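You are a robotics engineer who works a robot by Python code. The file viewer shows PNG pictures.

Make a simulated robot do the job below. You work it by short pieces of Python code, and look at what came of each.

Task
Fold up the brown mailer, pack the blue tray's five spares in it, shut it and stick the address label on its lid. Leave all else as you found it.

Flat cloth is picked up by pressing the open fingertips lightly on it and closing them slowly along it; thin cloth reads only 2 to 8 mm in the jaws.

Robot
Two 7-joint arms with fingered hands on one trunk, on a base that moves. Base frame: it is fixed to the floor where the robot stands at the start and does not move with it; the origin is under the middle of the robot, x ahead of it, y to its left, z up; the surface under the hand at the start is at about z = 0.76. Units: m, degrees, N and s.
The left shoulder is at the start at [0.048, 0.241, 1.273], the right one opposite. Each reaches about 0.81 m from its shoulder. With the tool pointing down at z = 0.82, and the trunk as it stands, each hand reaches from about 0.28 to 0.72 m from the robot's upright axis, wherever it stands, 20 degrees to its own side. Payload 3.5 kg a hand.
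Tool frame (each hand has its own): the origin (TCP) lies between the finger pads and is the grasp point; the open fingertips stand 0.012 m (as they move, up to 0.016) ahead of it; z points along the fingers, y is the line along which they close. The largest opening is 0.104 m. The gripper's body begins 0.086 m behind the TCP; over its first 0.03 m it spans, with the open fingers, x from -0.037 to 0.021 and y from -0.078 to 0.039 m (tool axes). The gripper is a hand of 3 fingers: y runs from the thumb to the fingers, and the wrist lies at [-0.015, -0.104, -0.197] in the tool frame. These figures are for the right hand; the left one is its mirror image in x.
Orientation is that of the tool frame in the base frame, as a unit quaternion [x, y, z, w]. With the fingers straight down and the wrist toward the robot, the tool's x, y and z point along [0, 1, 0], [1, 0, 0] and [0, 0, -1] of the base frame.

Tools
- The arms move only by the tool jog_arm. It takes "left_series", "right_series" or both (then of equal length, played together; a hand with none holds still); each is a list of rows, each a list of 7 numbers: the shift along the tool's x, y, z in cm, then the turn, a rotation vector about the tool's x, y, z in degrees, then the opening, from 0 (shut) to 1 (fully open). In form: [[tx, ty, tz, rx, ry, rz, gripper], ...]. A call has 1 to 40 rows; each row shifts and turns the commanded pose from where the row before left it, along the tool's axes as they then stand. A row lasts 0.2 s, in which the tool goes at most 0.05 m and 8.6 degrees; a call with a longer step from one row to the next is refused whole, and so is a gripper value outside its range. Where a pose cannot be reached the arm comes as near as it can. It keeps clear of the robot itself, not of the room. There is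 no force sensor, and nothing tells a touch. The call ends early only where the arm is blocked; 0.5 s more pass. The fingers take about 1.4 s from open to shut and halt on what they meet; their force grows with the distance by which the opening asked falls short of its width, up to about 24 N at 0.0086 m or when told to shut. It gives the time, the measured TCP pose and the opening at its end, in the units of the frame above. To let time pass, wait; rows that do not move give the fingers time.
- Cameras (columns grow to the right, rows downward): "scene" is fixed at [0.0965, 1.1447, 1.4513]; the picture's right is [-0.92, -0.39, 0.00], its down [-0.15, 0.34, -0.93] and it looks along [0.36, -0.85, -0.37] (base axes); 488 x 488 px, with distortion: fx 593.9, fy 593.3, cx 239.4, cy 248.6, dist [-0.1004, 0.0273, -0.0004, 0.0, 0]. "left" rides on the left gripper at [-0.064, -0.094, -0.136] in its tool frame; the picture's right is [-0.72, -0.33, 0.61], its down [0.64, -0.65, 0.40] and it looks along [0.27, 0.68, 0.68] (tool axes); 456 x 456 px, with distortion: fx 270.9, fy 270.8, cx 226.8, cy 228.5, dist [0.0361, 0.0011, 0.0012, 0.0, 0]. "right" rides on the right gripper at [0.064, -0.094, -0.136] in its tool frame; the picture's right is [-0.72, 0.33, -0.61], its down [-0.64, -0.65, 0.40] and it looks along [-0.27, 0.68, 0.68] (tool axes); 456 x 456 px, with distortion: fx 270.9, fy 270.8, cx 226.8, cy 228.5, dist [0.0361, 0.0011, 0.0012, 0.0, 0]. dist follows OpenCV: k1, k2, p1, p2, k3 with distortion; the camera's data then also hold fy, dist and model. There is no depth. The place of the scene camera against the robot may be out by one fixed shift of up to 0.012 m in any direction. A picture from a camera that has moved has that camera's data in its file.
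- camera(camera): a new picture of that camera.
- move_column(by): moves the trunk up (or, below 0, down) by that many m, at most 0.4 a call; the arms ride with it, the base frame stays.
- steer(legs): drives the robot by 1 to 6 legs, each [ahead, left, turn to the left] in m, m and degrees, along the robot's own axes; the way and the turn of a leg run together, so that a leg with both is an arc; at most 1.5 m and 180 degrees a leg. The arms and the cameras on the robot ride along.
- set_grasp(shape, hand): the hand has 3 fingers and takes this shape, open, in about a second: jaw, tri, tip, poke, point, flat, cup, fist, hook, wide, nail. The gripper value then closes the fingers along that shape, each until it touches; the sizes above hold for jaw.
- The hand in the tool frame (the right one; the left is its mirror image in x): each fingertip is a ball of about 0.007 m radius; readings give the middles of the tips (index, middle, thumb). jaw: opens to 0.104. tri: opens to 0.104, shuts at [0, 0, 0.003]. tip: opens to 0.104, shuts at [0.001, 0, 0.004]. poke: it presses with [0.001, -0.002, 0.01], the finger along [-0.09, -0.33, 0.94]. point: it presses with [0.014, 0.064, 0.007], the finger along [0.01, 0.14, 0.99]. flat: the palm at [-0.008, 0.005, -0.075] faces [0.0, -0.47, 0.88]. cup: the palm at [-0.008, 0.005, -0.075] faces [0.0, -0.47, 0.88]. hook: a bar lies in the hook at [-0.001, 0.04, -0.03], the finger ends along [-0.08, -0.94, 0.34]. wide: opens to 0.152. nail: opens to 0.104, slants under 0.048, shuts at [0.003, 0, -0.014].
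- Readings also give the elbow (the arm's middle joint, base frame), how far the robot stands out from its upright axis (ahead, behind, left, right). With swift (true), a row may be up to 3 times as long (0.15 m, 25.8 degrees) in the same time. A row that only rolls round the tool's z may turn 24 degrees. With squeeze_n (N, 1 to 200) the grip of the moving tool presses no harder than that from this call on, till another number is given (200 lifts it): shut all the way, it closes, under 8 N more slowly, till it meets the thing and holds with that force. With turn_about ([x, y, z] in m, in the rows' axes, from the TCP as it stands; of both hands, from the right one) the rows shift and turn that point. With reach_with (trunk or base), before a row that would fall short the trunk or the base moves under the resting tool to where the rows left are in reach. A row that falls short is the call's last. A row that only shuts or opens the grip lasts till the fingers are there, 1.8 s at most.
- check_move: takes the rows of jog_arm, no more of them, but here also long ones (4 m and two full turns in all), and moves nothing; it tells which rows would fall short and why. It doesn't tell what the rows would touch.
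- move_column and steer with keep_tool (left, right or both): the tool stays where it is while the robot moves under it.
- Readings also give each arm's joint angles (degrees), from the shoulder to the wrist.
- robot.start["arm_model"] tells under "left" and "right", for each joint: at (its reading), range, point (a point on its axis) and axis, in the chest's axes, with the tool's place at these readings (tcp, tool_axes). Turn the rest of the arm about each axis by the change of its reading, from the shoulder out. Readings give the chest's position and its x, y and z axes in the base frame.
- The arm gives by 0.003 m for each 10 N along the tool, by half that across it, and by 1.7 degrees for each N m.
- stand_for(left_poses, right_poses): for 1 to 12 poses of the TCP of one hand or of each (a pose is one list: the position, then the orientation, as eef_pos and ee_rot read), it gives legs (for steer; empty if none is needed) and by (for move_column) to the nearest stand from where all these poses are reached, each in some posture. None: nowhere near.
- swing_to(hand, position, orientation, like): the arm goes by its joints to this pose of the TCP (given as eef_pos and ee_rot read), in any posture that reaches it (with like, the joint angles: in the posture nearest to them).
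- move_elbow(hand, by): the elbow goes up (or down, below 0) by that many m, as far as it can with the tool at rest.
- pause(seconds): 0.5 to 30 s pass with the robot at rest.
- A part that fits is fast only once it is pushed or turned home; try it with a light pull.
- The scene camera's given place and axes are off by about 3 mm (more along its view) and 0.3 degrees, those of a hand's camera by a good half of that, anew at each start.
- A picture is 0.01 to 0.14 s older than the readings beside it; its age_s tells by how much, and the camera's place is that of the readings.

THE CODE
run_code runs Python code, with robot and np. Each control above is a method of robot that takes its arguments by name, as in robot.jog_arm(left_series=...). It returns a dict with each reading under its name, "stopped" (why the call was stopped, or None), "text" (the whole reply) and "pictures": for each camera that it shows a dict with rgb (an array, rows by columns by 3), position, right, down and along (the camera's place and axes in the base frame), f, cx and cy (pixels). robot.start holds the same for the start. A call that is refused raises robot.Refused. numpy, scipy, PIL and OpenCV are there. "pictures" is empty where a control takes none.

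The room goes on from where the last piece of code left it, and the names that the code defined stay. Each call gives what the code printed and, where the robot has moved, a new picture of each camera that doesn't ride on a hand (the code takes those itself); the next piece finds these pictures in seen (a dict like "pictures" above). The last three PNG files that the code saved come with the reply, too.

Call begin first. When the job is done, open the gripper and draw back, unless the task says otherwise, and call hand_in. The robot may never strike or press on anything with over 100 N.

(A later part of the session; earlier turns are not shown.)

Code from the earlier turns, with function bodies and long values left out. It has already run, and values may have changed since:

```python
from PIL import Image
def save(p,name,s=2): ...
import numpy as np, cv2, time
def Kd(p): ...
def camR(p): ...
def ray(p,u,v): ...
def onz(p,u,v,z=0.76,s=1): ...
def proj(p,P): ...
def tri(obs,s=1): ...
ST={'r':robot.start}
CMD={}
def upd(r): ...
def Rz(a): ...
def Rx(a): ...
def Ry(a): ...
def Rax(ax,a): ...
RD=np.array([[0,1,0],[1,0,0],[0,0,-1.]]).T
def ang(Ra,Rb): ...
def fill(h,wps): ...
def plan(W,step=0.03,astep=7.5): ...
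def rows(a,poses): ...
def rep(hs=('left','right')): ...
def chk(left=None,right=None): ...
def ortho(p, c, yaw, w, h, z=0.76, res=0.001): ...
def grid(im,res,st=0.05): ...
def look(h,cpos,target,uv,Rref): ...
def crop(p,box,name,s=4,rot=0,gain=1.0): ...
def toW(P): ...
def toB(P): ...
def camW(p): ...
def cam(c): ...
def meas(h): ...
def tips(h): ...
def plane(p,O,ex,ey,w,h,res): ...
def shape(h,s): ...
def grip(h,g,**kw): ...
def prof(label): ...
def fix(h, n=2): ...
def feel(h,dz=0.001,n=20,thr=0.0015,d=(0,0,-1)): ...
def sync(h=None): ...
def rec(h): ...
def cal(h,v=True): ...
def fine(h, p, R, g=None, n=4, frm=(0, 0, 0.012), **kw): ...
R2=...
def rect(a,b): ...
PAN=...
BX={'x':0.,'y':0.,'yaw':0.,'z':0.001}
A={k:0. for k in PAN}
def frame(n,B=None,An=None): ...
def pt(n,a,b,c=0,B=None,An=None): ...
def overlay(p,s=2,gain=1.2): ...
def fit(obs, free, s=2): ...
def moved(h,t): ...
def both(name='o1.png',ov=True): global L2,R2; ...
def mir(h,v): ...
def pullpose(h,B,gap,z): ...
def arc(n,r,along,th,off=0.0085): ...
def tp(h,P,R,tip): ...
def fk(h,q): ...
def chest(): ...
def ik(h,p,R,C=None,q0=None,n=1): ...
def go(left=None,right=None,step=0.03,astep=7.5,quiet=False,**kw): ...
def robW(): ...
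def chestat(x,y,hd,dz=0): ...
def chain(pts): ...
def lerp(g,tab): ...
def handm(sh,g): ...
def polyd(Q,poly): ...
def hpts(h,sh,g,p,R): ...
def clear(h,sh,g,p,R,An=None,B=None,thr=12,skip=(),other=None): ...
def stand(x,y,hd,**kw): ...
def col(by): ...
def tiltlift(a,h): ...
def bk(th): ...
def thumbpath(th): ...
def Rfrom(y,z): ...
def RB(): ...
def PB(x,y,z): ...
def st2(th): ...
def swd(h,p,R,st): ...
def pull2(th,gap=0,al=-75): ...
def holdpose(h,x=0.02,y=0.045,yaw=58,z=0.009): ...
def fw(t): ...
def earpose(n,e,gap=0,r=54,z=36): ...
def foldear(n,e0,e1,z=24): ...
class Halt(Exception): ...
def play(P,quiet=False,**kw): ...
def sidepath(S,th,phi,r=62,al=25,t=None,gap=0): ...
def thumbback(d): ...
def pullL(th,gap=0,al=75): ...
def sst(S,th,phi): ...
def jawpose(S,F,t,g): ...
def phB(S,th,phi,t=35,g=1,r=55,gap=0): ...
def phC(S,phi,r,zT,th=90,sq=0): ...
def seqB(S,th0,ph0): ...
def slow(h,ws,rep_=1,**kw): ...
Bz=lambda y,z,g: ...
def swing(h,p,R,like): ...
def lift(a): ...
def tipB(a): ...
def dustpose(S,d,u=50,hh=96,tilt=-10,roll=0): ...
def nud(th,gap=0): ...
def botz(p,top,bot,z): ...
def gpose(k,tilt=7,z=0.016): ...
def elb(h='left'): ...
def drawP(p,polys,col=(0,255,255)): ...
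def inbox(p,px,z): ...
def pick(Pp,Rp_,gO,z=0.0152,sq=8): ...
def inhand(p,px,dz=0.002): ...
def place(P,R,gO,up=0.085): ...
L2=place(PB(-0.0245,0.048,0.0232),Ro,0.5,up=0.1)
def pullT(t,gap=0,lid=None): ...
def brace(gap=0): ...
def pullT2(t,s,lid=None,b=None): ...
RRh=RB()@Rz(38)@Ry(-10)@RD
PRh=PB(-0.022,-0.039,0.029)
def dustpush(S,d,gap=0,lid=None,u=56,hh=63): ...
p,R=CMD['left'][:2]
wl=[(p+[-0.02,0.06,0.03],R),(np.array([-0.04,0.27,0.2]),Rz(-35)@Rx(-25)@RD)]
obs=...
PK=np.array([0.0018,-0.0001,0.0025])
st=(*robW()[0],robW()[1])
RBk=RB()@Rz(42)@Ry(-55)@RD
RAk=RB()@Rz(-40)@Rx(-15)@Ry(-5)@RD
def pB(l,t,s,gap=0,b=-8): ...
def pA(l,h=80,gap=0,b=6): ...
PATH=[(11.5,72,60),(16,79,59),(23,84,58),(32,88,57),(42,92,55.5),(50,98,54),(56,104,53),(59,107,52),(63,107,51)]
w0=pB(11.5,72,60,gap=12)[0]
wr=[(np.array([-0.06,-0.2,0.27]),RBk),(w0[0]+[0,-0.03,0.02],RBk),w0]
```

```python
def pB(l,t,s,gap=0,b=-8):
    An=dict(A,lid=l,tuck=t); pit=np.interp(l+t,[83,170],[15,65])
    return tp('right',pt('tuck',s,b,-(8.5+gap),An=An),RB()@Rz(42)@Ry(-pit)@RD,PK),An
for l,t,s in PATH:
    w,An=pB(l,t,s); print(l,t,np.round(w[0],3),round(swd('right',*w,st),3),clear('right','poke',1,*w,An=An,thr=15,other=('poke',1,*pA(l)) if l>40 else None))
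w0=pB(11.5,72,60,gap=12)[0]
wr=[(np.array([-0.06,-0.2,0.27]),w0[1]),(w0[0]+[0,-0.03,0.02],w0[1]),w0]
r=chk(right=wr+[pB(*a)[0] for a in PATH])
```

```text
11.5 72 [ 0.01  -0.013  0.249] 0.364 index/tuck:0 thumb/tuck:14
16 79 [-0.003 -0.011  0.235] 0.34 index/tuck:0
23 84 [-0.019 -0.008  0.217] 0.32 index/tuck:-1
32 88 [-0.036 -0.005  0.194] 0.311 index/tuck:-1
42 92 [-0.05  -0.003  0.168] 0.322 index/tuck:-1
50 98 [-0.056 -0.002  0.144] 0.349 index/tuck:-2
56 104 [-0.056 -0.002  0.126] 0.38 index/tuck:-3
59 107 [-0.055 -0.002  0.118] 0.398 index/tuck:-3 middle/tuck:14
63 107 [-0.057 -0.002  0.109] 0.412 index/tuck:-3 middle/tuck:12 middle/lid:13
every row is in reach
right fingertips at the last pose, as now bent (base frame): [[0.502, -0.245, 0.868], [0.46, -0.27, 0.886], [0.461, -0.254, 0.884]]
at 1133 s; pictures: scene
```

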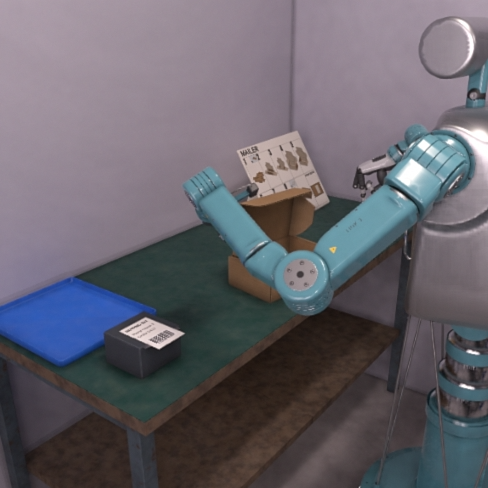

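```python
PATH=[(11.5,72,58),(16,78,57.5),(23,83,57),(32,87,56.5),(42,91,56),(50,97,55),(56,103,54.5),(59,106,54),(63,106,53.5)]
w0=pB(11.5,72,58,gap=8)[0]
go(right=[(np.array([-0.06,-0.2,0.27]),w0[1]),(w0[0]+[0,-0.03,0.025],w0[1])])
fine('right',*w0,n=3,frm=(0,0,0.02))
go(right=[pB(*a)[0] for a in PATH[:4]],step=0.006,astep=3)
A.update(lid=32,tuck=87); rep(); both()
```

```text
right t 1135.9 pos [ 0.0145 -0.0454  0.283 ] err mm [ 1.7 -1.8  1.7] aerr 0.5 w 0.0002 q [58.6, 19.0, -39.3, 115.5, 34.4, -87.6, 26.3]
cal right 3 [ 1.7 -0.7  0. ] 0.54
right t 1143.7 pos [-0.0358 -0.0065  0.1973] err mm [ 0.4 -1.4  1.7] aerr 0.6 w 0.0002 q [30.1, 23.5, -48.2, 127.2, -1.4, -56.6, 34.4]
left t 1143.7 pos [-0.0392  0.2702  0.1984] err mm [-0.   0.1 -0.1] aerr 0.0 w 0.0 q [35.4, 45.5, -8.0, 99.3, 83.4, -87.0, -4.9]
right t 1143.7 pos [-0.0358 -0.0065  0.1973] err mm [ 0.4 -1.4  1.7] aerr 0.6 w 0.0002 q [30.1, 23.5, -48.2, 127.2, -1.4, -56.6, 34.4]
at 1144 s; pictures: scene, left.png, right.png
```

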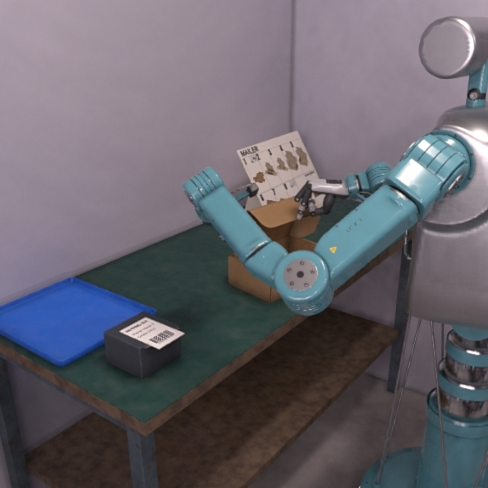

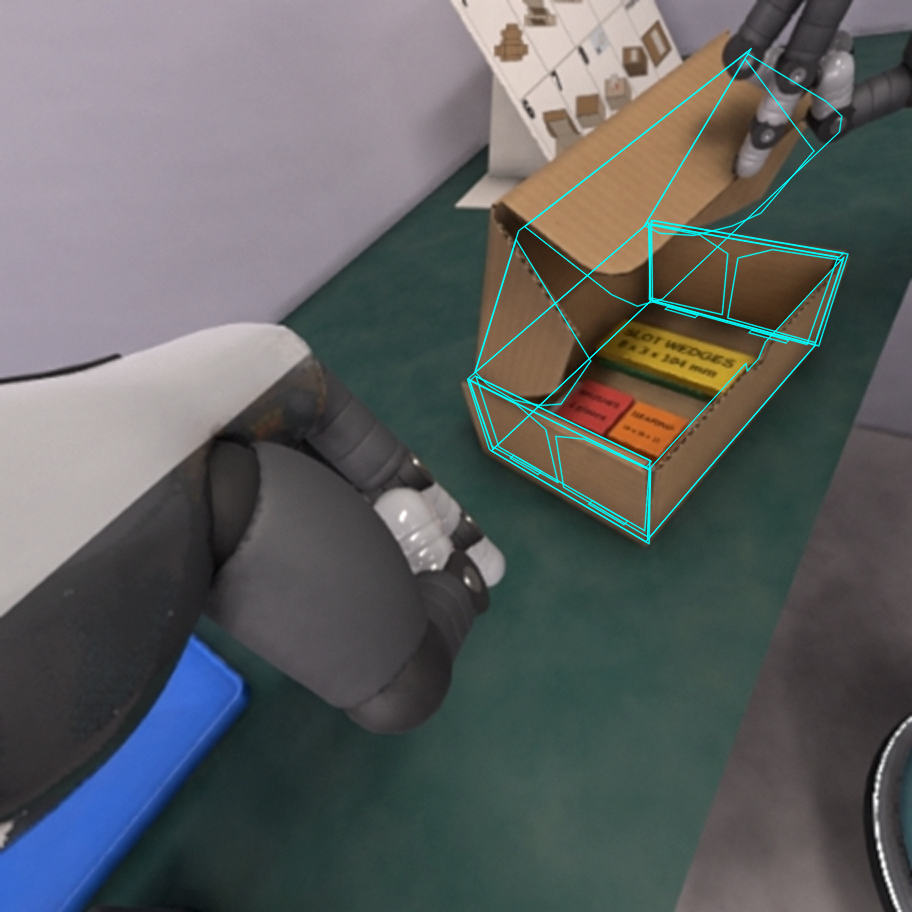

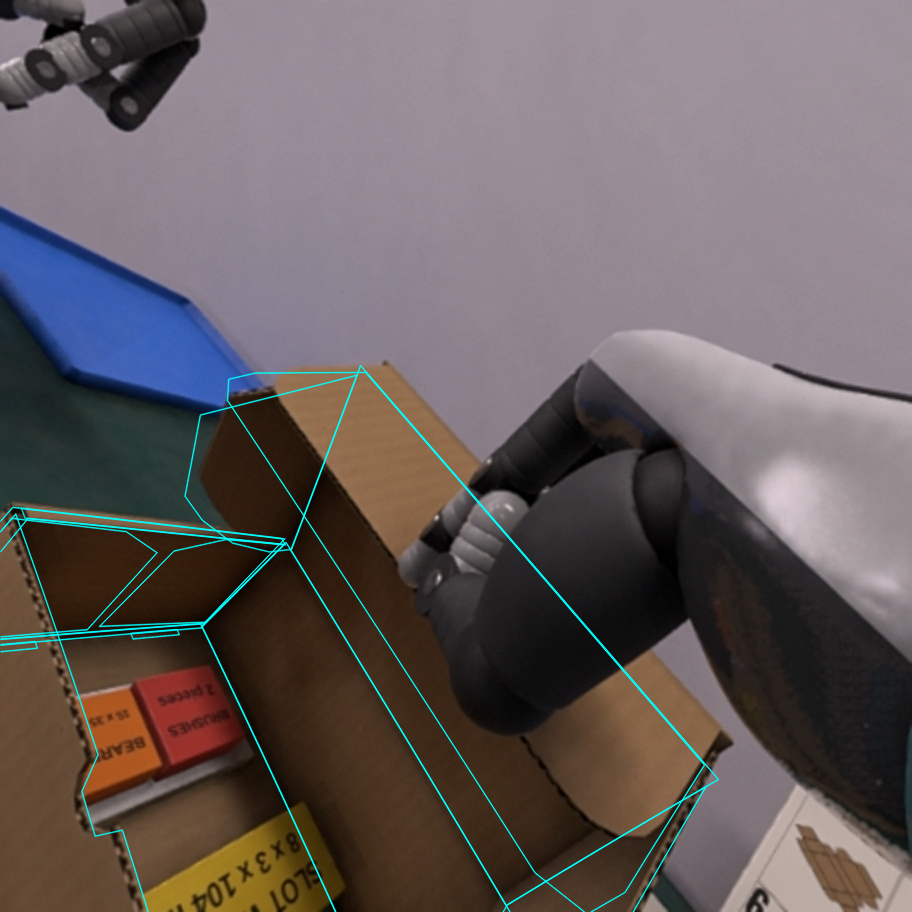

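```python
print(A,BX)
print(PAN)
both()
rep()
```

```text
{'base': 0.0, 'front': np.float64(89.18877157133275), 'back': np.float64(87.57561438388309), 'lid': 32, 'tuck': 87, 'dustL': np.float64(83.18641480832142), 'dustR': np.float64(82.90395331142405), 'earBL': 90, 'earBR': 90, 'earFL': 90, 'earFR': 90, 'outL': 90, 'outR': 90, 'strL': 90.0, 'strR': 90, 'inL': 90.0, 'inR': 90} {'x': np.float64(0.012883335238872527), 'y': np.float64(-0.0037413375734971738), 'yaw': np.float64(-10.578602580824418), 'z': 0.001, 'pitch': 0, 'roll': 0}
{'base': (None, None, None, [(-75.5, -119), (75.5, -119), (75.5, 119), (-75.5, 119)]), 'front': ('base', (-75.5, 0), 180, [(0, -117), (81.5, -117), (81.5, -12), (71, -7), (71, 7), (81.5, 12), (81.5, 117), (0, 117)]), 'back': ('base', (75.5, 0), 0, [(0, -117), (82, -117), (82, 117), (0, 117)]), 'lid': ('back', (82, 0), 0, [(0, -110), (148, -110), (148, 110), (0, 110)]), 'tuck': ('lid', (147.5, 0), 0, [(0, -105), (58, -105), (71, -101), (77, -88), (77, 88), (71, 101), (58, 105), (0, 105)]), 'dustL': ('lid', (0, 110), 90, [(0, -1), (15, -3), (40, -19), (60, -44), (71, -65), (71, -118), (0, -142)]), 'dustR': ('lid', (0, -110), -90, [(0, 1), (15, 3), (40, 19), (60, 44), (71, 65), (71, 118), (0, 142)]), 'earBL': ('back', (0, 117), 90, [(0, -4), (0, -80), (48, -77), (73, -64), (73, -4)]), 'earBR': ('back', (0, -117), -90, [(0, 4), (0, 80), (48, 77), (73, 64), (73, 4)]), 'earFL': ('front', (0, -117), -90, [(0, 4), (0, 79), (48, 77), (73, 64), (73, 4)]), 'earFR': ('front', (0, 117), 90, [(0, -4), (0, -79), (48, -77), (73, -64), (73, -4)]), 'outL': ('base', (0, 119), 90, [(0, -78), (83, -78), (83, 78), (0, 78)]), 'outR': ('base', (0, -119), -90, [(0, -78), (83, -78), (83, 78), (0, 78)]), 'strL': ('outL', (83, 0), 0, [(0, -75), (5.5, -75), (5.5, 75), (0,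 75)]), 'strR': ('outR', (83, 0), 0, [(0, -75), (5.5, -75), (5.5, 75), (0, 75)]), 'inL': ('strL', (5.5, 0), 0, [(0, -74), (80, -71), (80, 71), (0, 74)]), 'inR': ('strR', (5.5, 0), 0, [(0, -74), (80, -71), (80, 71), (0, 74)])}
left t 1143.7 pos [-0.0392  0.2702  0.1984] err mm [-0.   0.1 -0.1] aerr 0.0 w 0.0 q [35.4, 45.5, -8.0, 99.3, 83.4, -87.0, -4.9]
right t 1143.7 pos [-0.0358 -0.0065  0.1973] err mm [ 0.4 -1.4  1.7] aerr 0.6 w 0.0002 q [30.1, 23.5, -48.2, 127.2, -1.4, -56.6, 34.4]
at 1144 s; pictures: left.png, right.png
```

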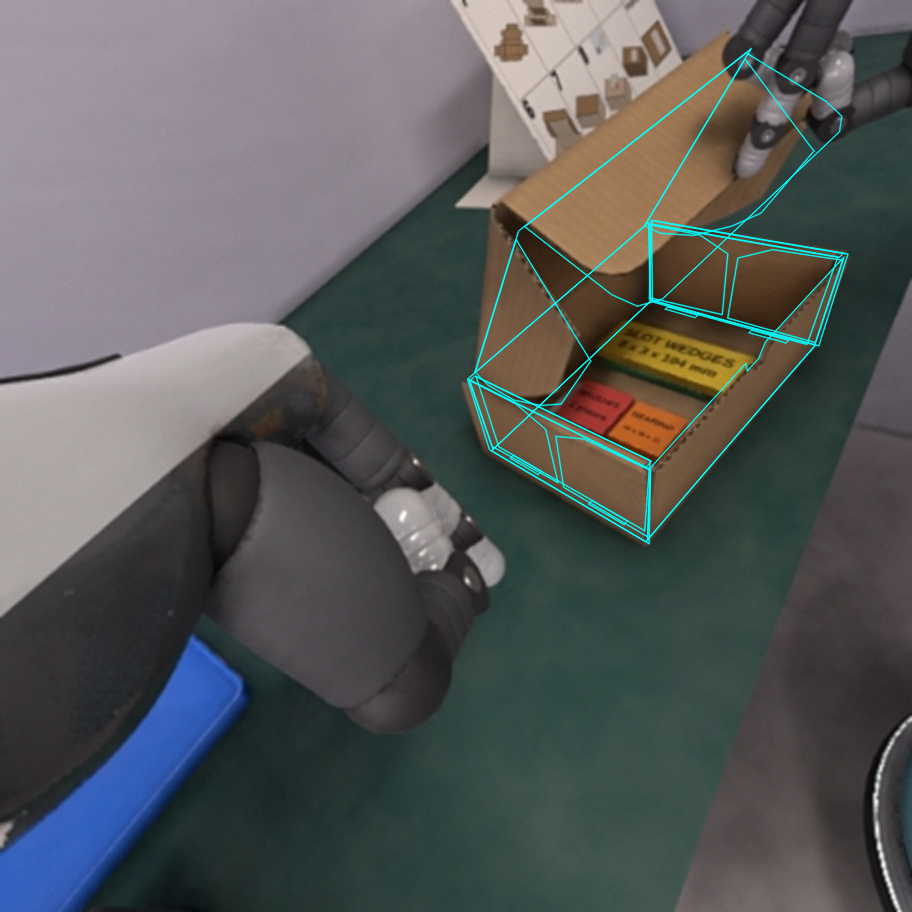

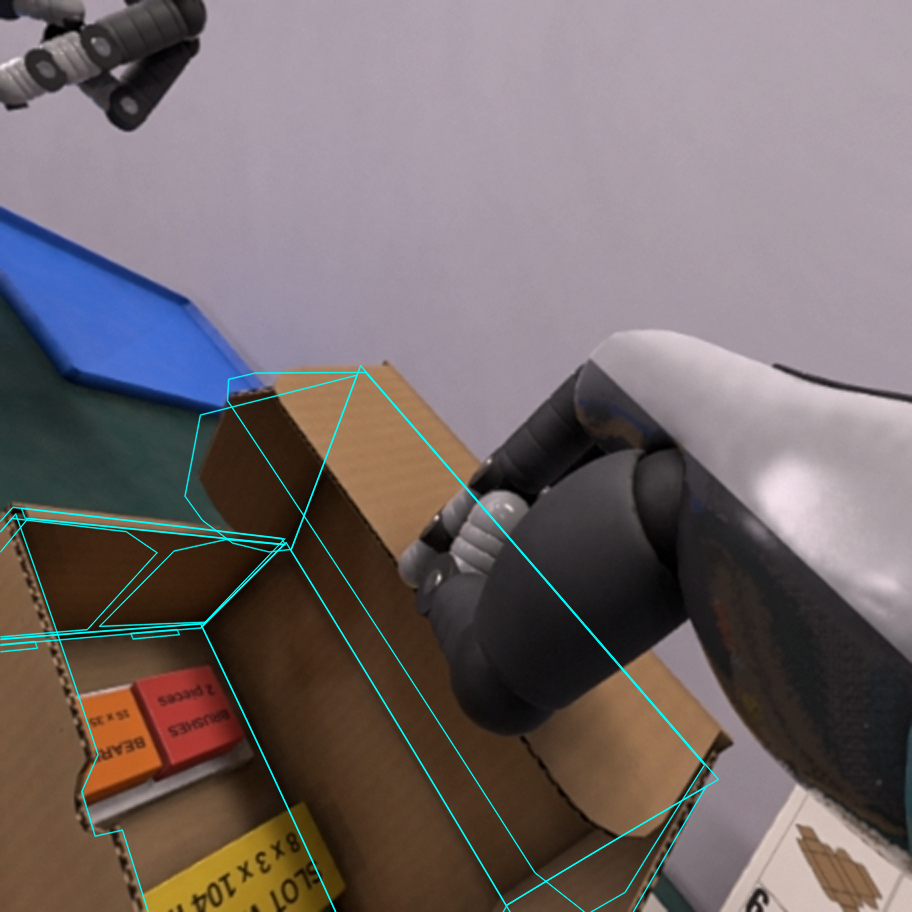

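```python
fit([(L2,495,205,'lid',148,110,0),(L2,728,32,'lid',148,-110,0),(R2,386,362,'lid',148,110,0),(R2,732,742,'lid',148,-110,0),(L2,625,273,'tuck',75,95,0),(L2,573,337,'dustL',71,-118,0),(R2,232,393,'dustL',71,-118,0)],['lid','tuck','dustL'])
def zoom(p,box,name,k=6,ov=False,g=1.5):
    im=overlay(p) if ov else cv2.resize(np.clip(np.asarray(p['rgb'])*g,0,255).astype(np.uint8),None,fx=2,fy=2,interpolation=cv2.INTER_CUBIC)
    x0,y0,x1,y1=box
    Image.fromarray(cv2.resize(im[y0:y1,x0:x1],None,fx=k/2,fy=k/2,interpolation=cv2.INTER_CUBIC)).save(name)
zoom(L2,(440,180,740,480),'a.png')
zoom(R2,(100,340,400,640),'b.png',g=2)
zoom(L2,(440,180,740,480),'c.png',ov=True)
```

```text
{'lid': 24.8993, 'tuck': 89.5133, 'dustL': 81.0122} res [-2.9  5.1 -1.4  1.8  1.9  3.5  2.7  7.7  0.6  0.3 -2.7 -0.2  2.8  1.5]
at 1144 s; pictures: a.png, b.png, c.png
```

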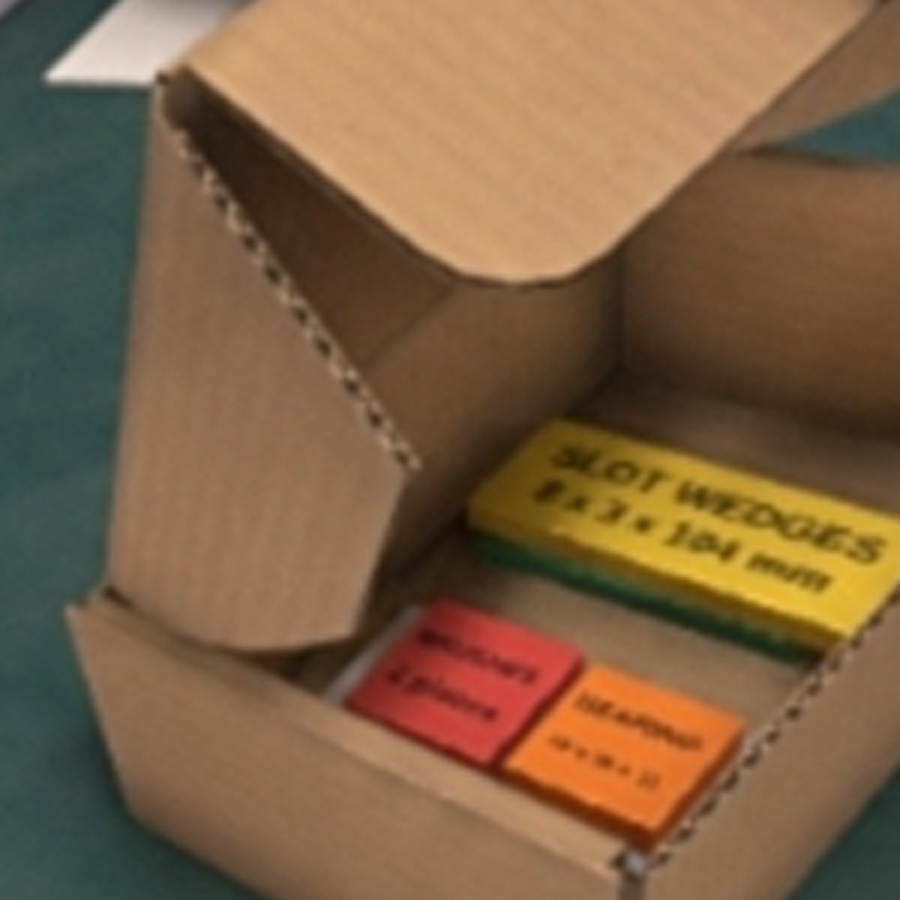

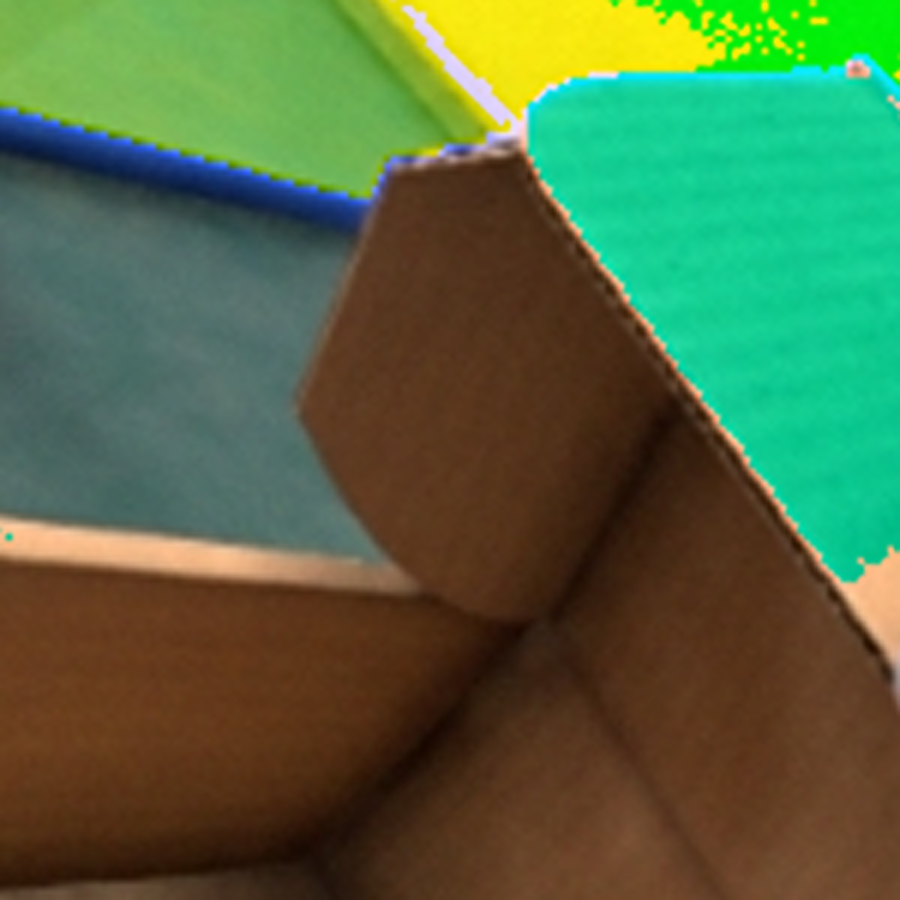

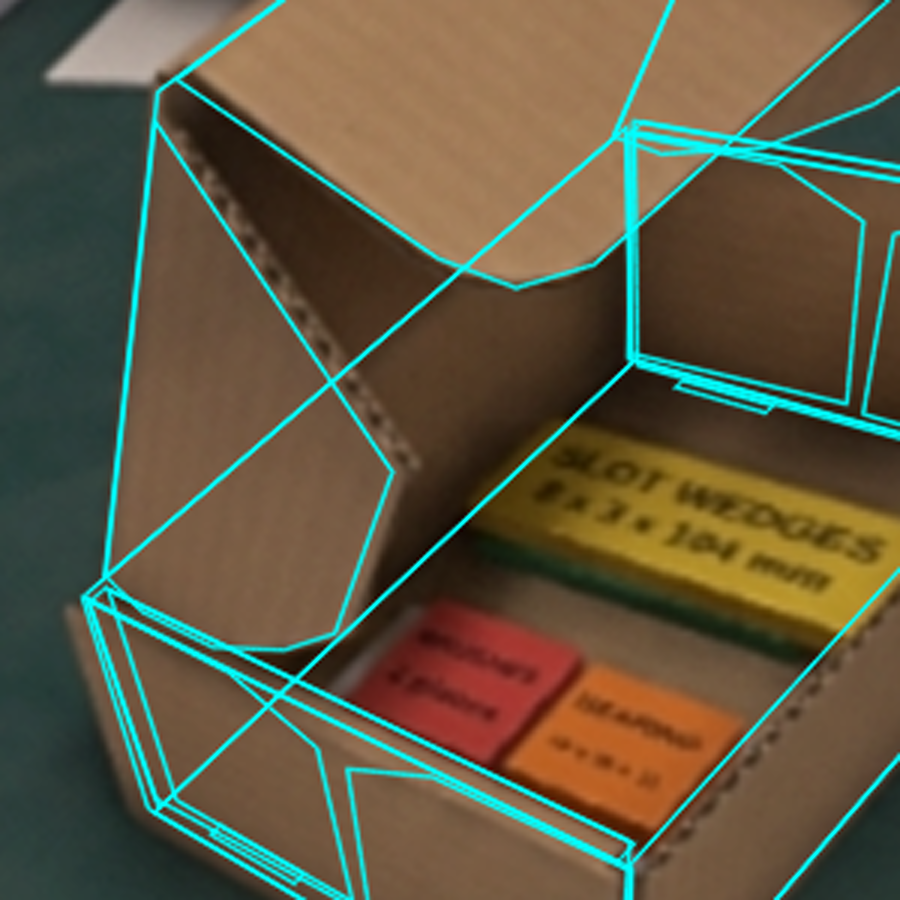

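```python
print(np.round(RAk,2))
pr,Rr=meas('right')[:2]
o,Rt=frame('tuck'); print('finger in tuck frame',(pr+Rr@mir('right',PK)-o)@Rt*1000)
for l,gap in [(25,40),(25,20),(25,0),(32,0),(42,0),(50,0),(59,0),(63,0)]:
  for h in (80,100):
    p,R=pA(l,h=h,gap=gap); t=np.interp(l,[25,32,42,50,56,59,63],[89,87,91,97,103,106,106]); s=55
    pb,An=pB(max(l,32),t,s)
    print(l,gap,h,np.round(p,3),round(swd('left',p,R,robW()),3) if False else '',clear('left','poke',0,p,R,An=dict(A,lid=l,tuck=t),other=('poke',0,*pb)))
ws=[(pA(25,gap=40)[0]+[0,0.13,0.05],RAk,0),(*pA(25,gap=30),0),(*pA(25),0),(*pA(32),0),(*pA(42),0),(*pA(63),0)]
r=chk(left=ws); print(r['text'][:600])
```

```text
[[ 0.75  0.65 -0.14]
 [ 0.61 -0.76 -0.23]
 [-0.26  0.08 -0.96]]
finger in tuck frame [73.9965 -9.348  -3.9766]
25 40 80 [ 0.107 -0.013  0.177]  
25 40 100 [ 0.1   -0.012  0.196]  
25 20 80 [ 0.089 -0.01   0.17 ]  thumb/lid:9
25 20 100 [ 0.082 -0.009  0.188]  thumb/lid:9 thumb/tuck:9
25 0 80 [ 0.071 -0.007  0.162]  thumb/lid:-11 thumb/tuck:-3 index/lid:4
25 0 100 [ 0.063 -0.005  0.18 ]  thumb/lid:-10 thumb/tuck:-9 index/lid:4
32 0 80 [ 0.062 -0.005  0.159]  thumb/lid:-5 index/lid:4 thumb/tuck:4
32 0 100 [ 0.052 -0.003  0.176]  thumb/lid:-5 thumb/tuck:-4 index/lid:4
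42 0 80 [ 0.05  -0.003  0.152]  index/lid:3 thumb/lid:3 thumb/tuck:12
42 0 100 [ 0.037 -0.     0.167]  index/lid:3 thumb/lid:3 thumb/tuck:4
50 0 80 [ 0.041 -0.001  0.145]  index/lid:2 thumb/lid:7
50 0 100 [0.026 0.002 0.159]  index/lid:2 thumb/lid:7 thumb/tuck:10
59 0 80 [0.032 0.001 0.136]  index/lid:1 thumb/lid:10
59 0 100 [0.016 0.004 0.147]  index/lid:1 thumb/lid:10
63 0 80 [0.029 0.001 0.132]  index/lid:1 thumb/lid:12
63 0 100 [0.012 0.004 0.141]  index/lid:1 thumb/lid:12
every row is in reach
left fingertips at the last pose, as now bent (base frame): [[0.58, -0.266, 0.89], [0.597, -0.248, 0.935], [0.583, -0.257, 0.933]]
every row is in reach
left fingertips at the last pose, as now bent (base frame): [[0.58, -0.266, 0.89], [0.597, -0.248, 0.935], [0.583, -0.257, 0.933]]
at 1144 s; pictures: scene
```

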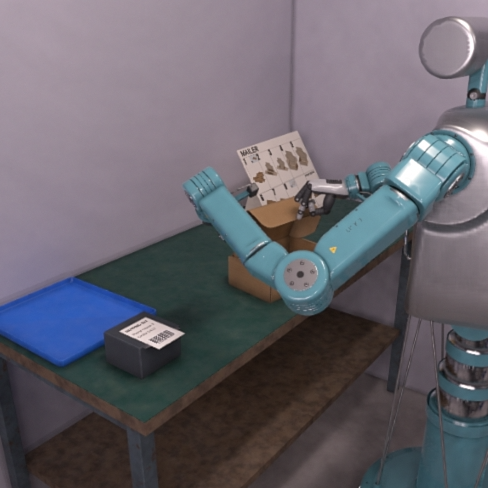

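```python
for l,gap in [(25,30),(25,11),(32,5),(42,0)]:
    p,R=pA(l,h=70,gap=gap); print(clear('left','poke',0,p,R,An=dict(A,lid=l),other=('poke',0,*pB(32,87,56.5)[0])))
go(left=[(pA(25,gap=40)[0]+[0,0.13,0.05],RAk,0),(pA(25,h=70,gap=35)[0]+[0,0.03,0.01],RAk,0),(*pA(25,h=70,gap=30),0)],step=0.02)
go(left=[(*pA(25,h=70,gap=12),0),(*pA(32,h=70,gap=5),0)],step=0.005)
A['lid']=32;A['tuck']=87
both()
```

```text
thumb/lid:0 thumb/tuck:12
thumb/lid:0 index/lid:9
index/lid:3 thumb/lid:3
left t 1148.1 pos [ 0.1014 -0.0138  0.1644] err mm [-0.5 -1.4  0.1] aerr 0.1 w 0.0 q [66.3, 3.0, -35.7, 54.8, 60.3, -69.9, -18.5]
left t 1150.1 pos [ 0.075  -0.0035  0.1584] err mm [4.  3.1 6. ] aerr 1.0 w 0.0 q [61.1, 6.9, -36.1, 66.0, 59.7, -72.6, -14.2]
at 1150 s; pictures: scene, left.png, right.png
```

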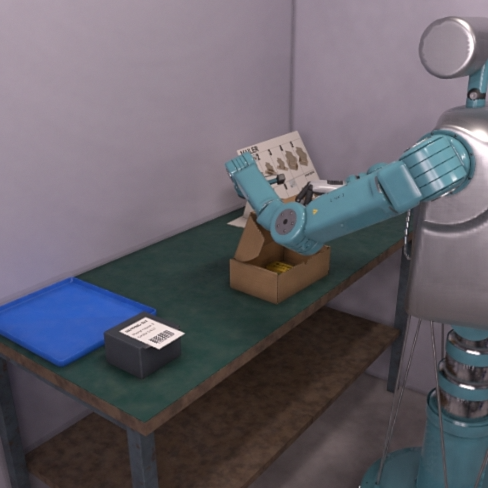

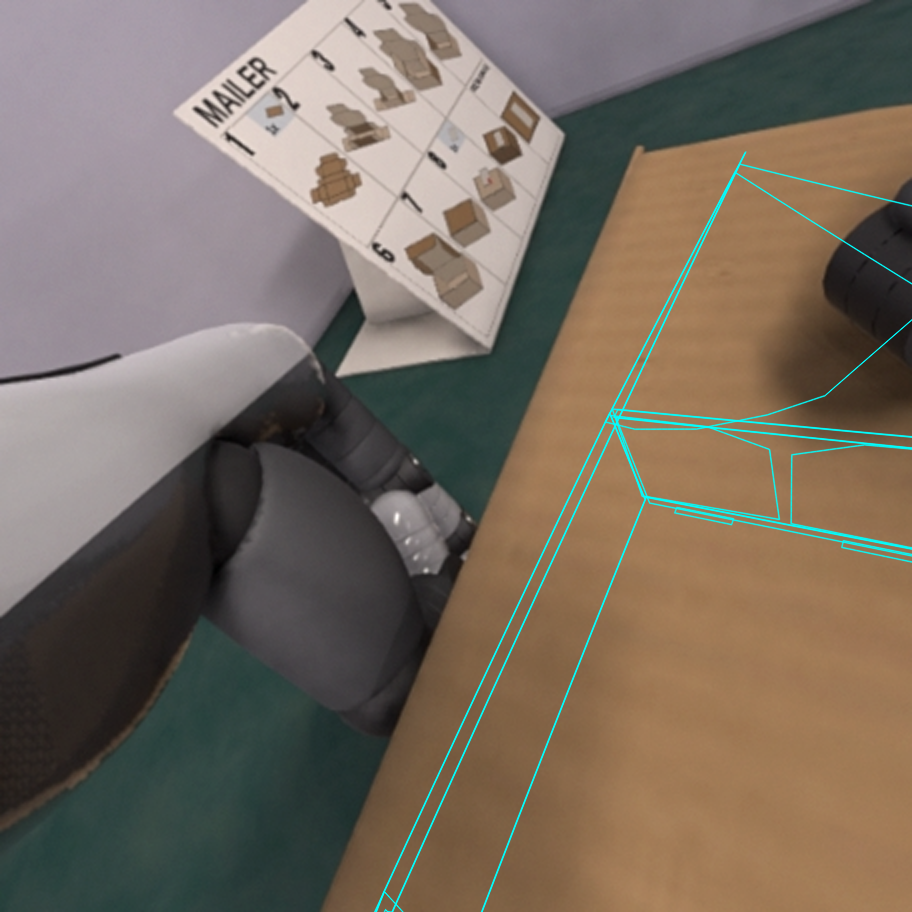

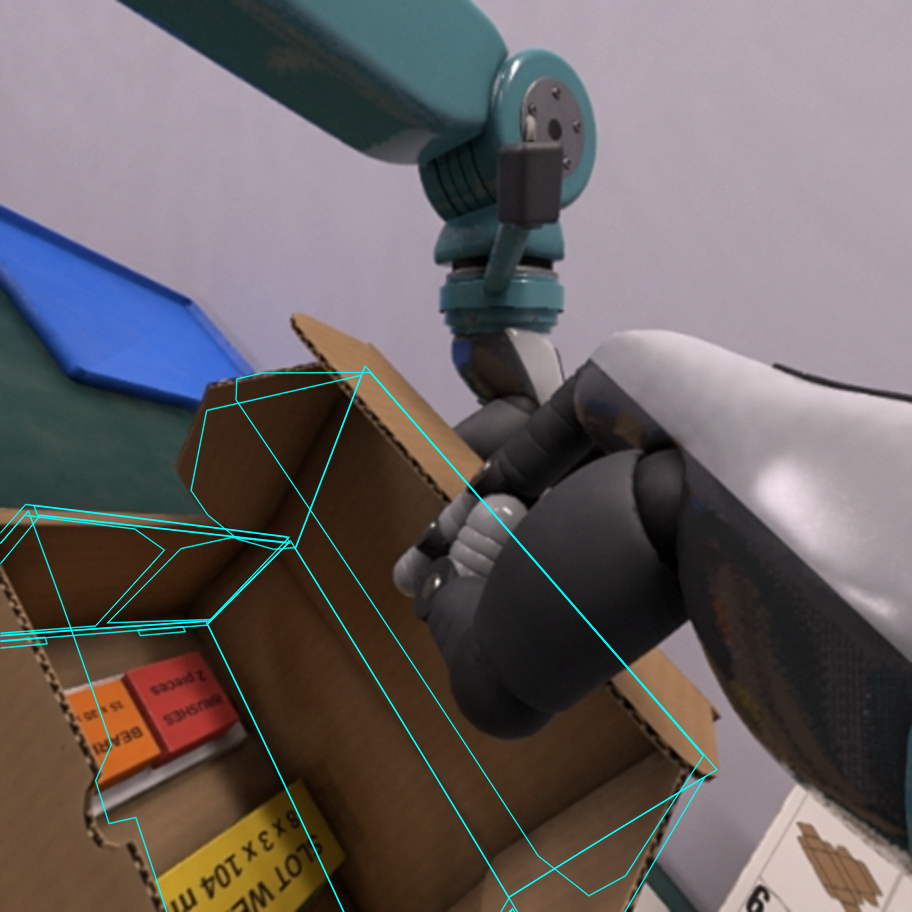

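```python
rep()
pr,Rr=CMD['right'][0],CMD['right'][1]
go(left=[(*pA(25,h=70,gap=20),0),(pA(25,h=70,gap=35)[0]+[0,0.03,0.02],RAk,0)],right=[(pr+[-0.015,0,0],Rr,0),(pr+[-0.04,-0.0,0.01],Rr,0)],step=0.006)
go(left=[(pA(25,gap=40)[0]+[0,0.13,0.06],RAk,0),(np.array([-0.039,0.27,0.198]),Rz(-35)@Rx(-25)@RD,0)],step=0.025)
both()
```

```text
left t 1150.1 pos [ 0.075  -0.0035  0.1584] err mm [4.  3.1 6. ] aerr 1.0 w 0.0 q [61.1, 6.9, -36.1, 66.0, 59.7, -72.6, -14.2]
right t 1150.1 pos [-0.0393 -0.0077  0.1955] err mm [-3.1 -2.7 -0.1] aerr 0.7 w 0.0002 q [29.6, 23.7, -48.4, 127.6, -1.9, -56.5, 34.4]
left t 1152.7 pos [0.1026 0.0142 0.1865] err mm [-3.8 -2.6  0.3] aerr 0.2 w 0.0 q [67.0, 6.4, -33.9, 58.4, 61.8, -73.8, -18.2]
right t 1152.7 pos [-0.0773 -0.0047  0.205 ] err mm [-1.1  0.3 -0.6] aerr 0.5 w 0.0002 q [25.7, 23.1, -49.8, 135.2, -6.0, -62.3, 34.3]
left t 1156.0 pos [-0.0406  0.2688  0.1972] err mm [-1.6 -1.2 -0.8] aerr 0.4 w 0.0 q [34.6, 45.8, -7.9, 99.5, 83.7, -86.1, -5.5]
at 1156 s; pictures: scene, left.png, right.png
```

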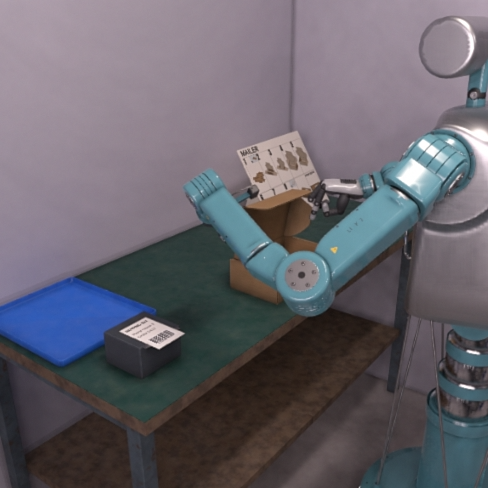

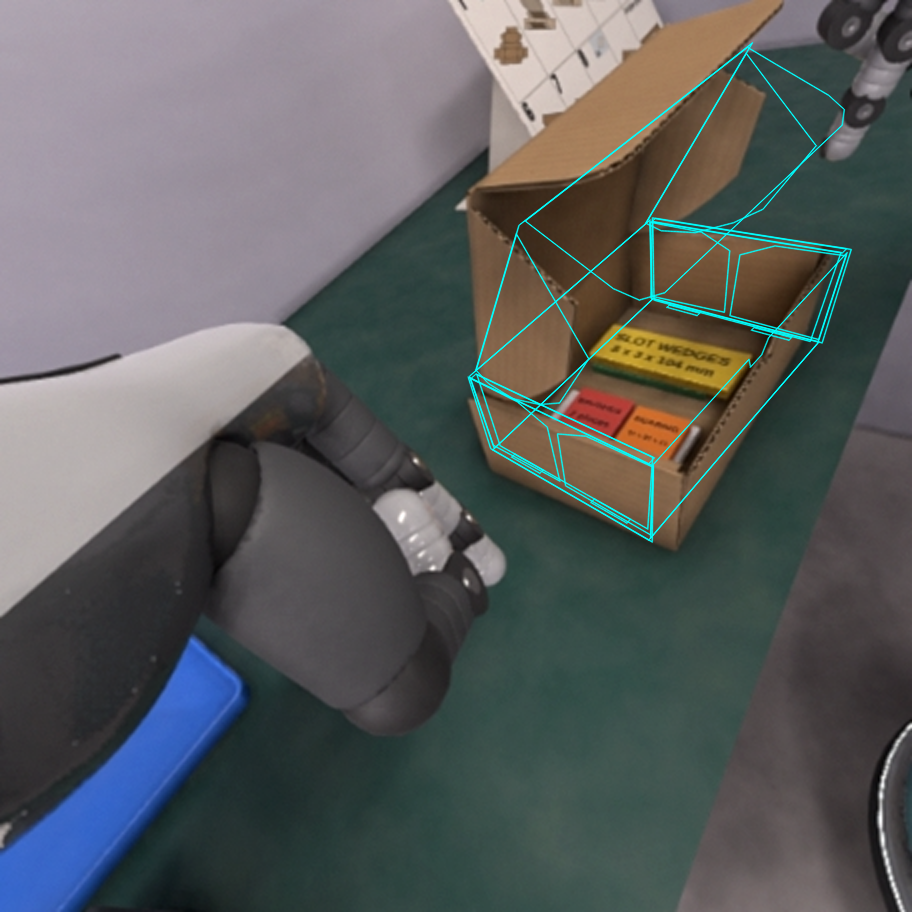

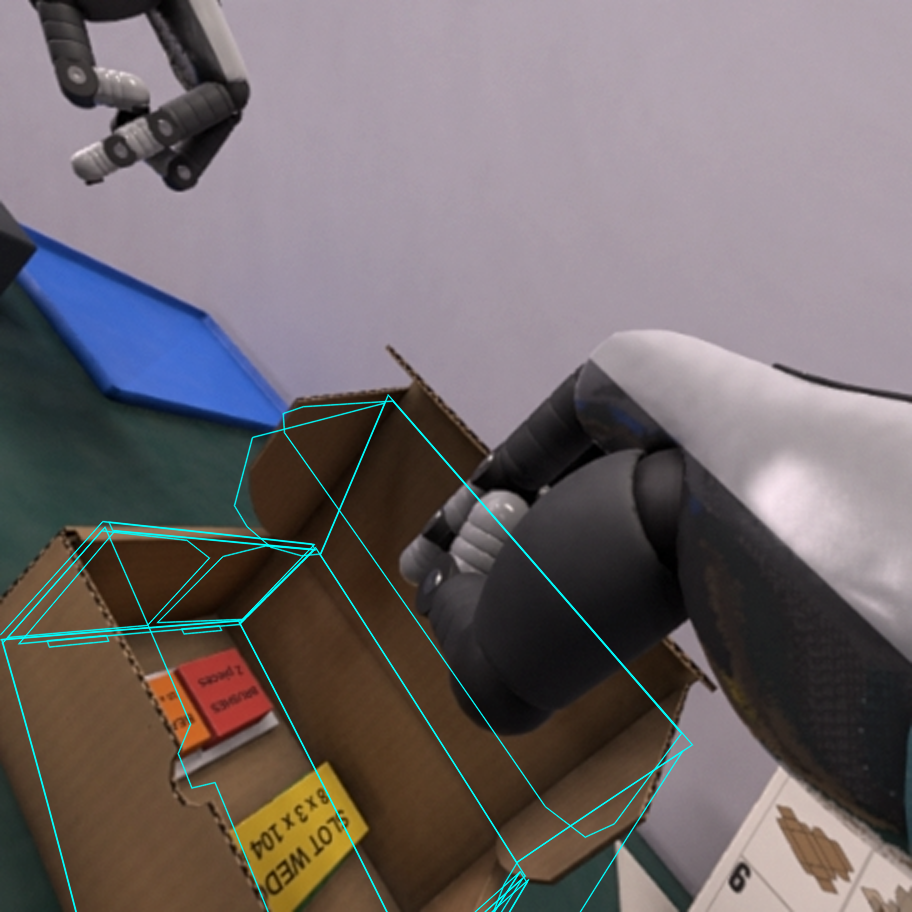

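```python
fit([(L2,676,549,'base',-77,121,0),(L2,682,472,'front',82,119,0),(L2,490,471,'base',77,121,0),(L2,470,402,'back',82,119,0),(R2,68,528,'front',82,119,0),(L2,830,255,'front',82,-119,0),(R2,180,797,'front',81.5,-12,0)],['x','y','yaw'])
fit([(L2,470,192,'lid',148,110,0),(R2,412,386,'lid',148,110,0),(R2,698,678,'lid',148,-110,0),(L2,572,302,'dustL',71,-118,0),(L2,765,96,'dustR',71,118,0),(L2,783,3,'tuck',71,-101,0),(R2,388,348,'tuck',71,101,0)],['lid','tuck','dustL','dustR'])
Image.fromarray(overlay(L2)).save('left.png');Image.fromarray(overlay(R2)).save('right.png')
```

```text
{'x': 0.0547, 'y': 0.0869, 'yaw': 58.0654} res [  70.3  -28.9 -128.8 -199.4   54.4  155.1   49.4  160.2  371.5  173.2
  -67.3  182.2  100.3 -132.8]
{'lid': 41.4488, 'tuck': 25.5894, 'dustL': 166.7818, 'dustR': 110.7557} res [ 191.1  114.7 -166.4  -52.7 -189.3 -160.1   -2.2    6.2 -231.9  152.3
 -240.2   78.9  -44.2    7. ]
at 1156 s; pictures: left.png, right.png
```

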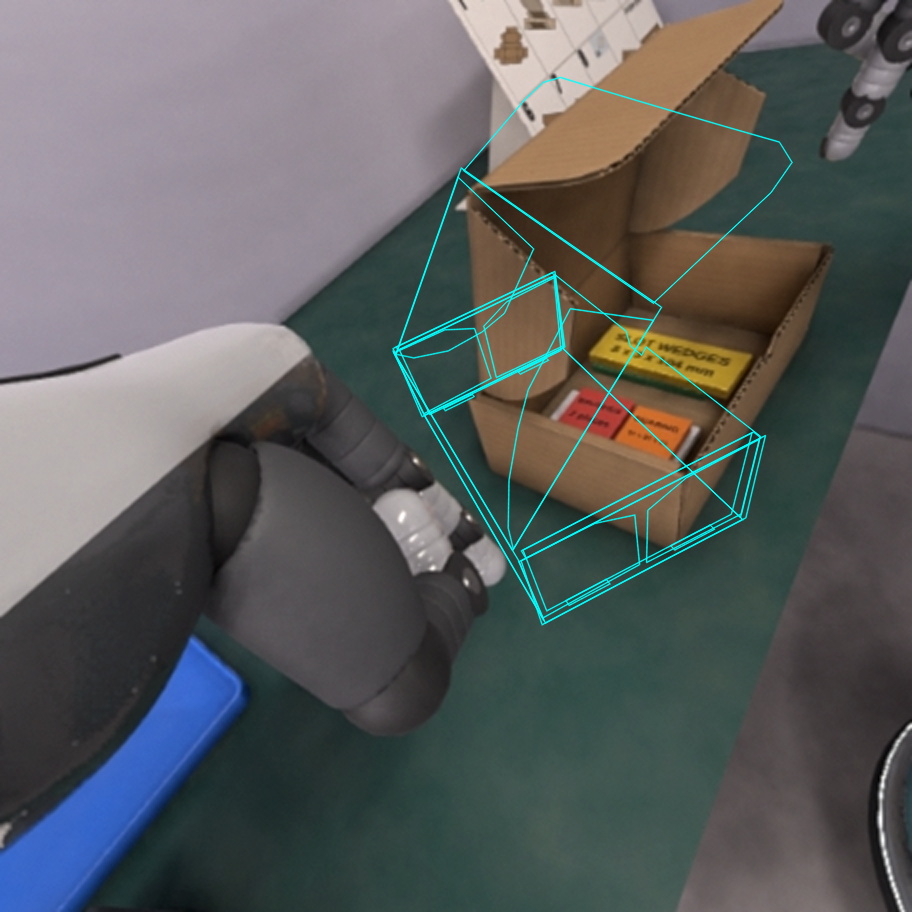

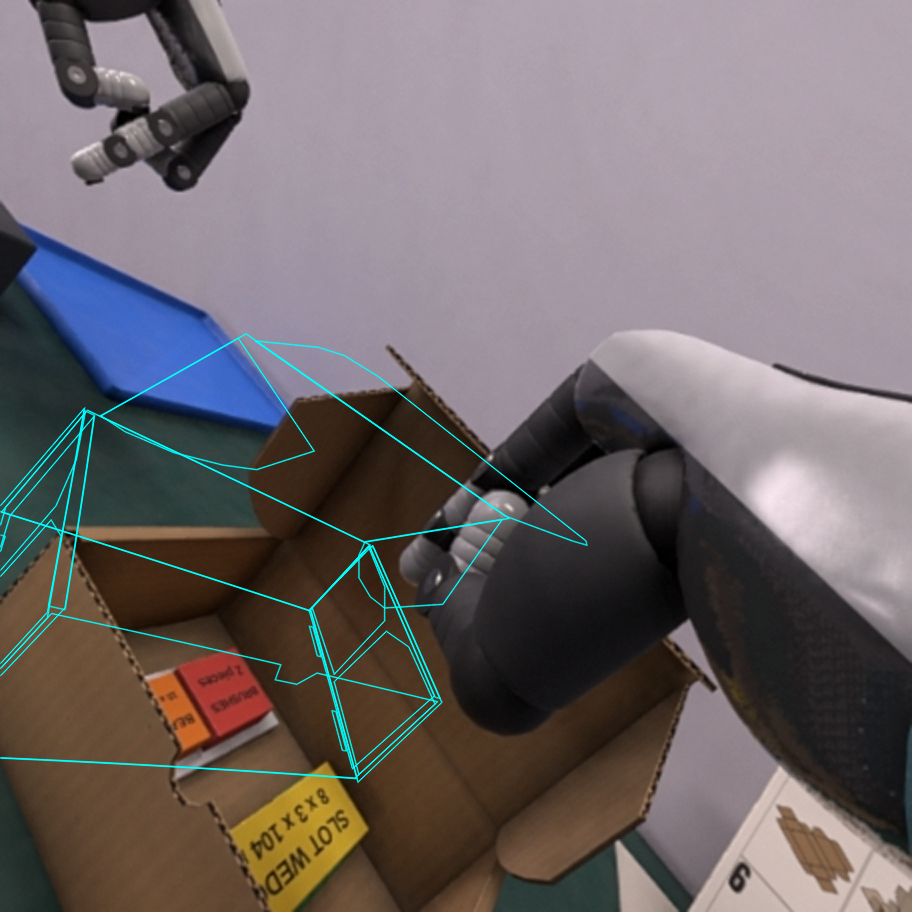

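```python
BX.update(x=0.01,y=0,yaw=-3); A.update(lid=15,tuck=60,dustL=83,dustR=83)
fit([(L2,676,549,'base',-77,121,0),(L2,682,472,'front',82,-119,0),(L2,490,471,'base',77,121,0),(L2,470,402,'back',82,119,0),(R2,68,528,'front',82,-119,0),(L2,830,246,'front',82,119,0),(R2,180,797,'front',71,7,0)],['x','y','yaw'])
fit([(L2,470,192,'lid',148,110,0),(R2,412,386,'lid',148,110,0),(R2,698,678,'lid',148,-110,0),(L2,572,302,'dustL',71,-118,0),(L2,765,96,'dustR',71,118,0),(L2,783,3,'tuck',71,-101,0),(R2,388,348,'tuck',71,101,0),(R2,295,400,'dustL',71,-118,0),(R2,645,818,'dustR',71,118,0)],['lid','tuck','dustL','dustR'])
Image.fromarray(overlay(L2)).save('left.png');Image.fromarray(overlay(R2)).save('right.png')
```

```text
{'x': 0.01, 'y': 0.0034, 'yaw': -3.7886} res [-0.3  4.2  0.5  3.4  3.7 -0.2  0.7 -4.  -1.8 -3.7  2.8  0.1  7.5 -0.5]
{'lid': 15.1243, 'tuck': 71.5959, 'dustL': 84.3209, 'dustR': 80.6846} res [ -5.2   6.9   2.2  -9.4  -0.9  -5.    1.2   2.9   1.3  -4.2   2.8  -1.5
 -11.3  -8.7   5.1  -2.4   1.1  -2.6]
at 1156 s; pictures: left.png, right.png
```

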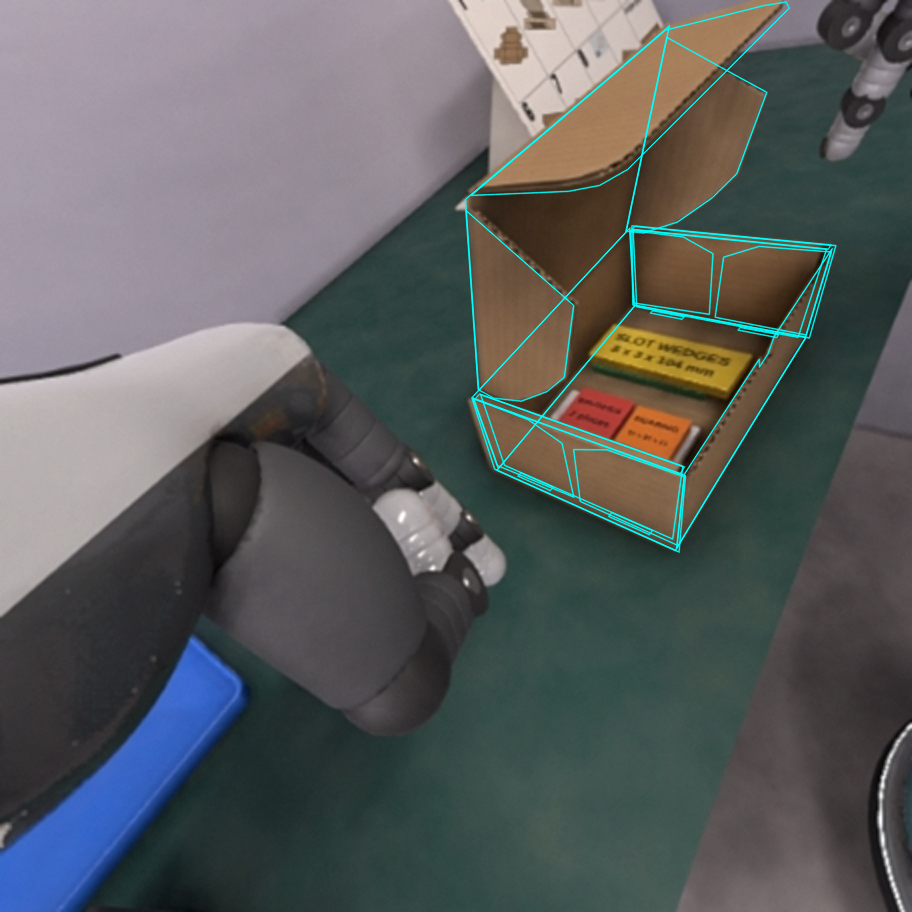

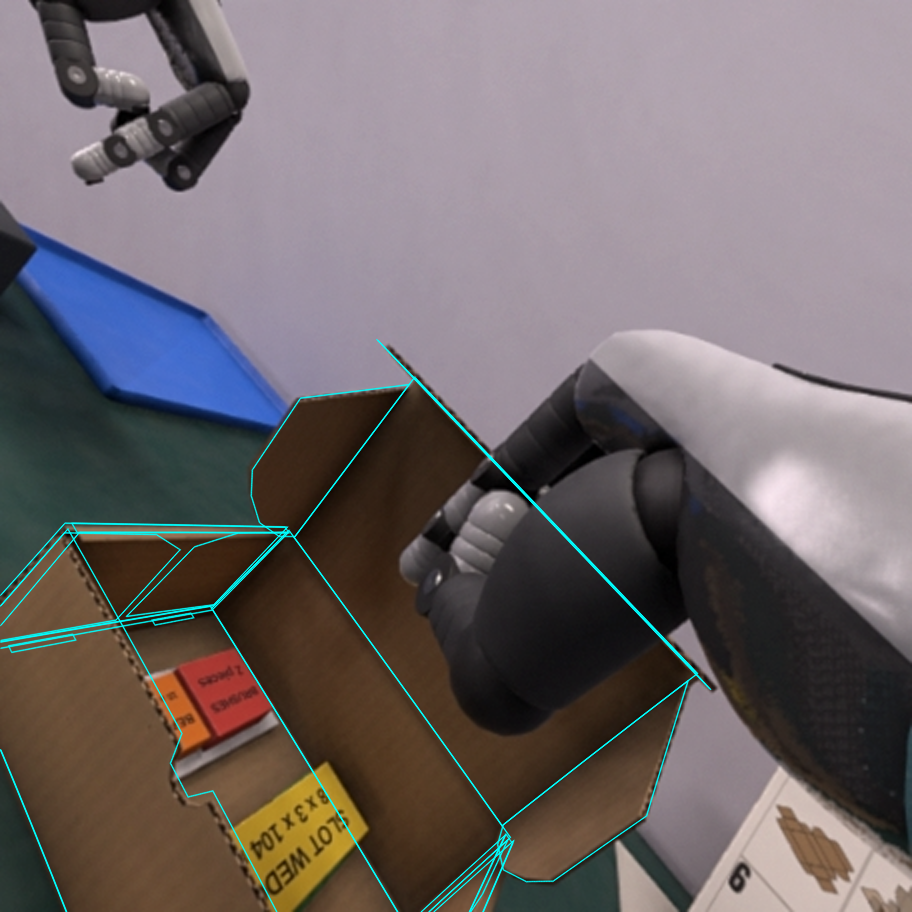

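```python
P1=[(15,72,24,25),(15,72,24,0),(25,76,23,0),(35,78,22,0),(45,79,22,0)]
pr,Rr=CMD['right'][0],CMD['right'][1]
w0=[(pr+[0,0,0.06],Rr,0),(pB(15,72,24,25)[0][0]+[-0.04,0,0.015],pB(15,72,24,25)[0][1],0)]
ws=[]
for l,t,s,g in P1:
    (p,R),An=pB(l,t,s,g,b=-3); ws.append((p,R,0)); print(l,t,np.round(p,3),clear('right','poke',0,p,R,An=An))
r=chk(right=w0+ws)
```

```text
15 72 [ 0.036 -0.003  0.265] 
15 72 [ 0.034 -0.003  0.24 ] index/tuck:0 index/lid:11
25 76 [ 0.008 -0.001  0.226] index/tuck:0 index/lid:10
35 78 [-0.014 -0.     0.21 ] index/tuck:-1 index/lid:9
45 79 [-0.034  0.001  0.189] index/tuck:-1 index/lid:9
every row is in reach
right fingertips at the last pose, as now bent (base frame): [[0.524, -0.246, 0.948], [0.496, -0.271, 0.984], [0.494, -0.255, 0.98]]
at 1156 s; pictures: scene
```

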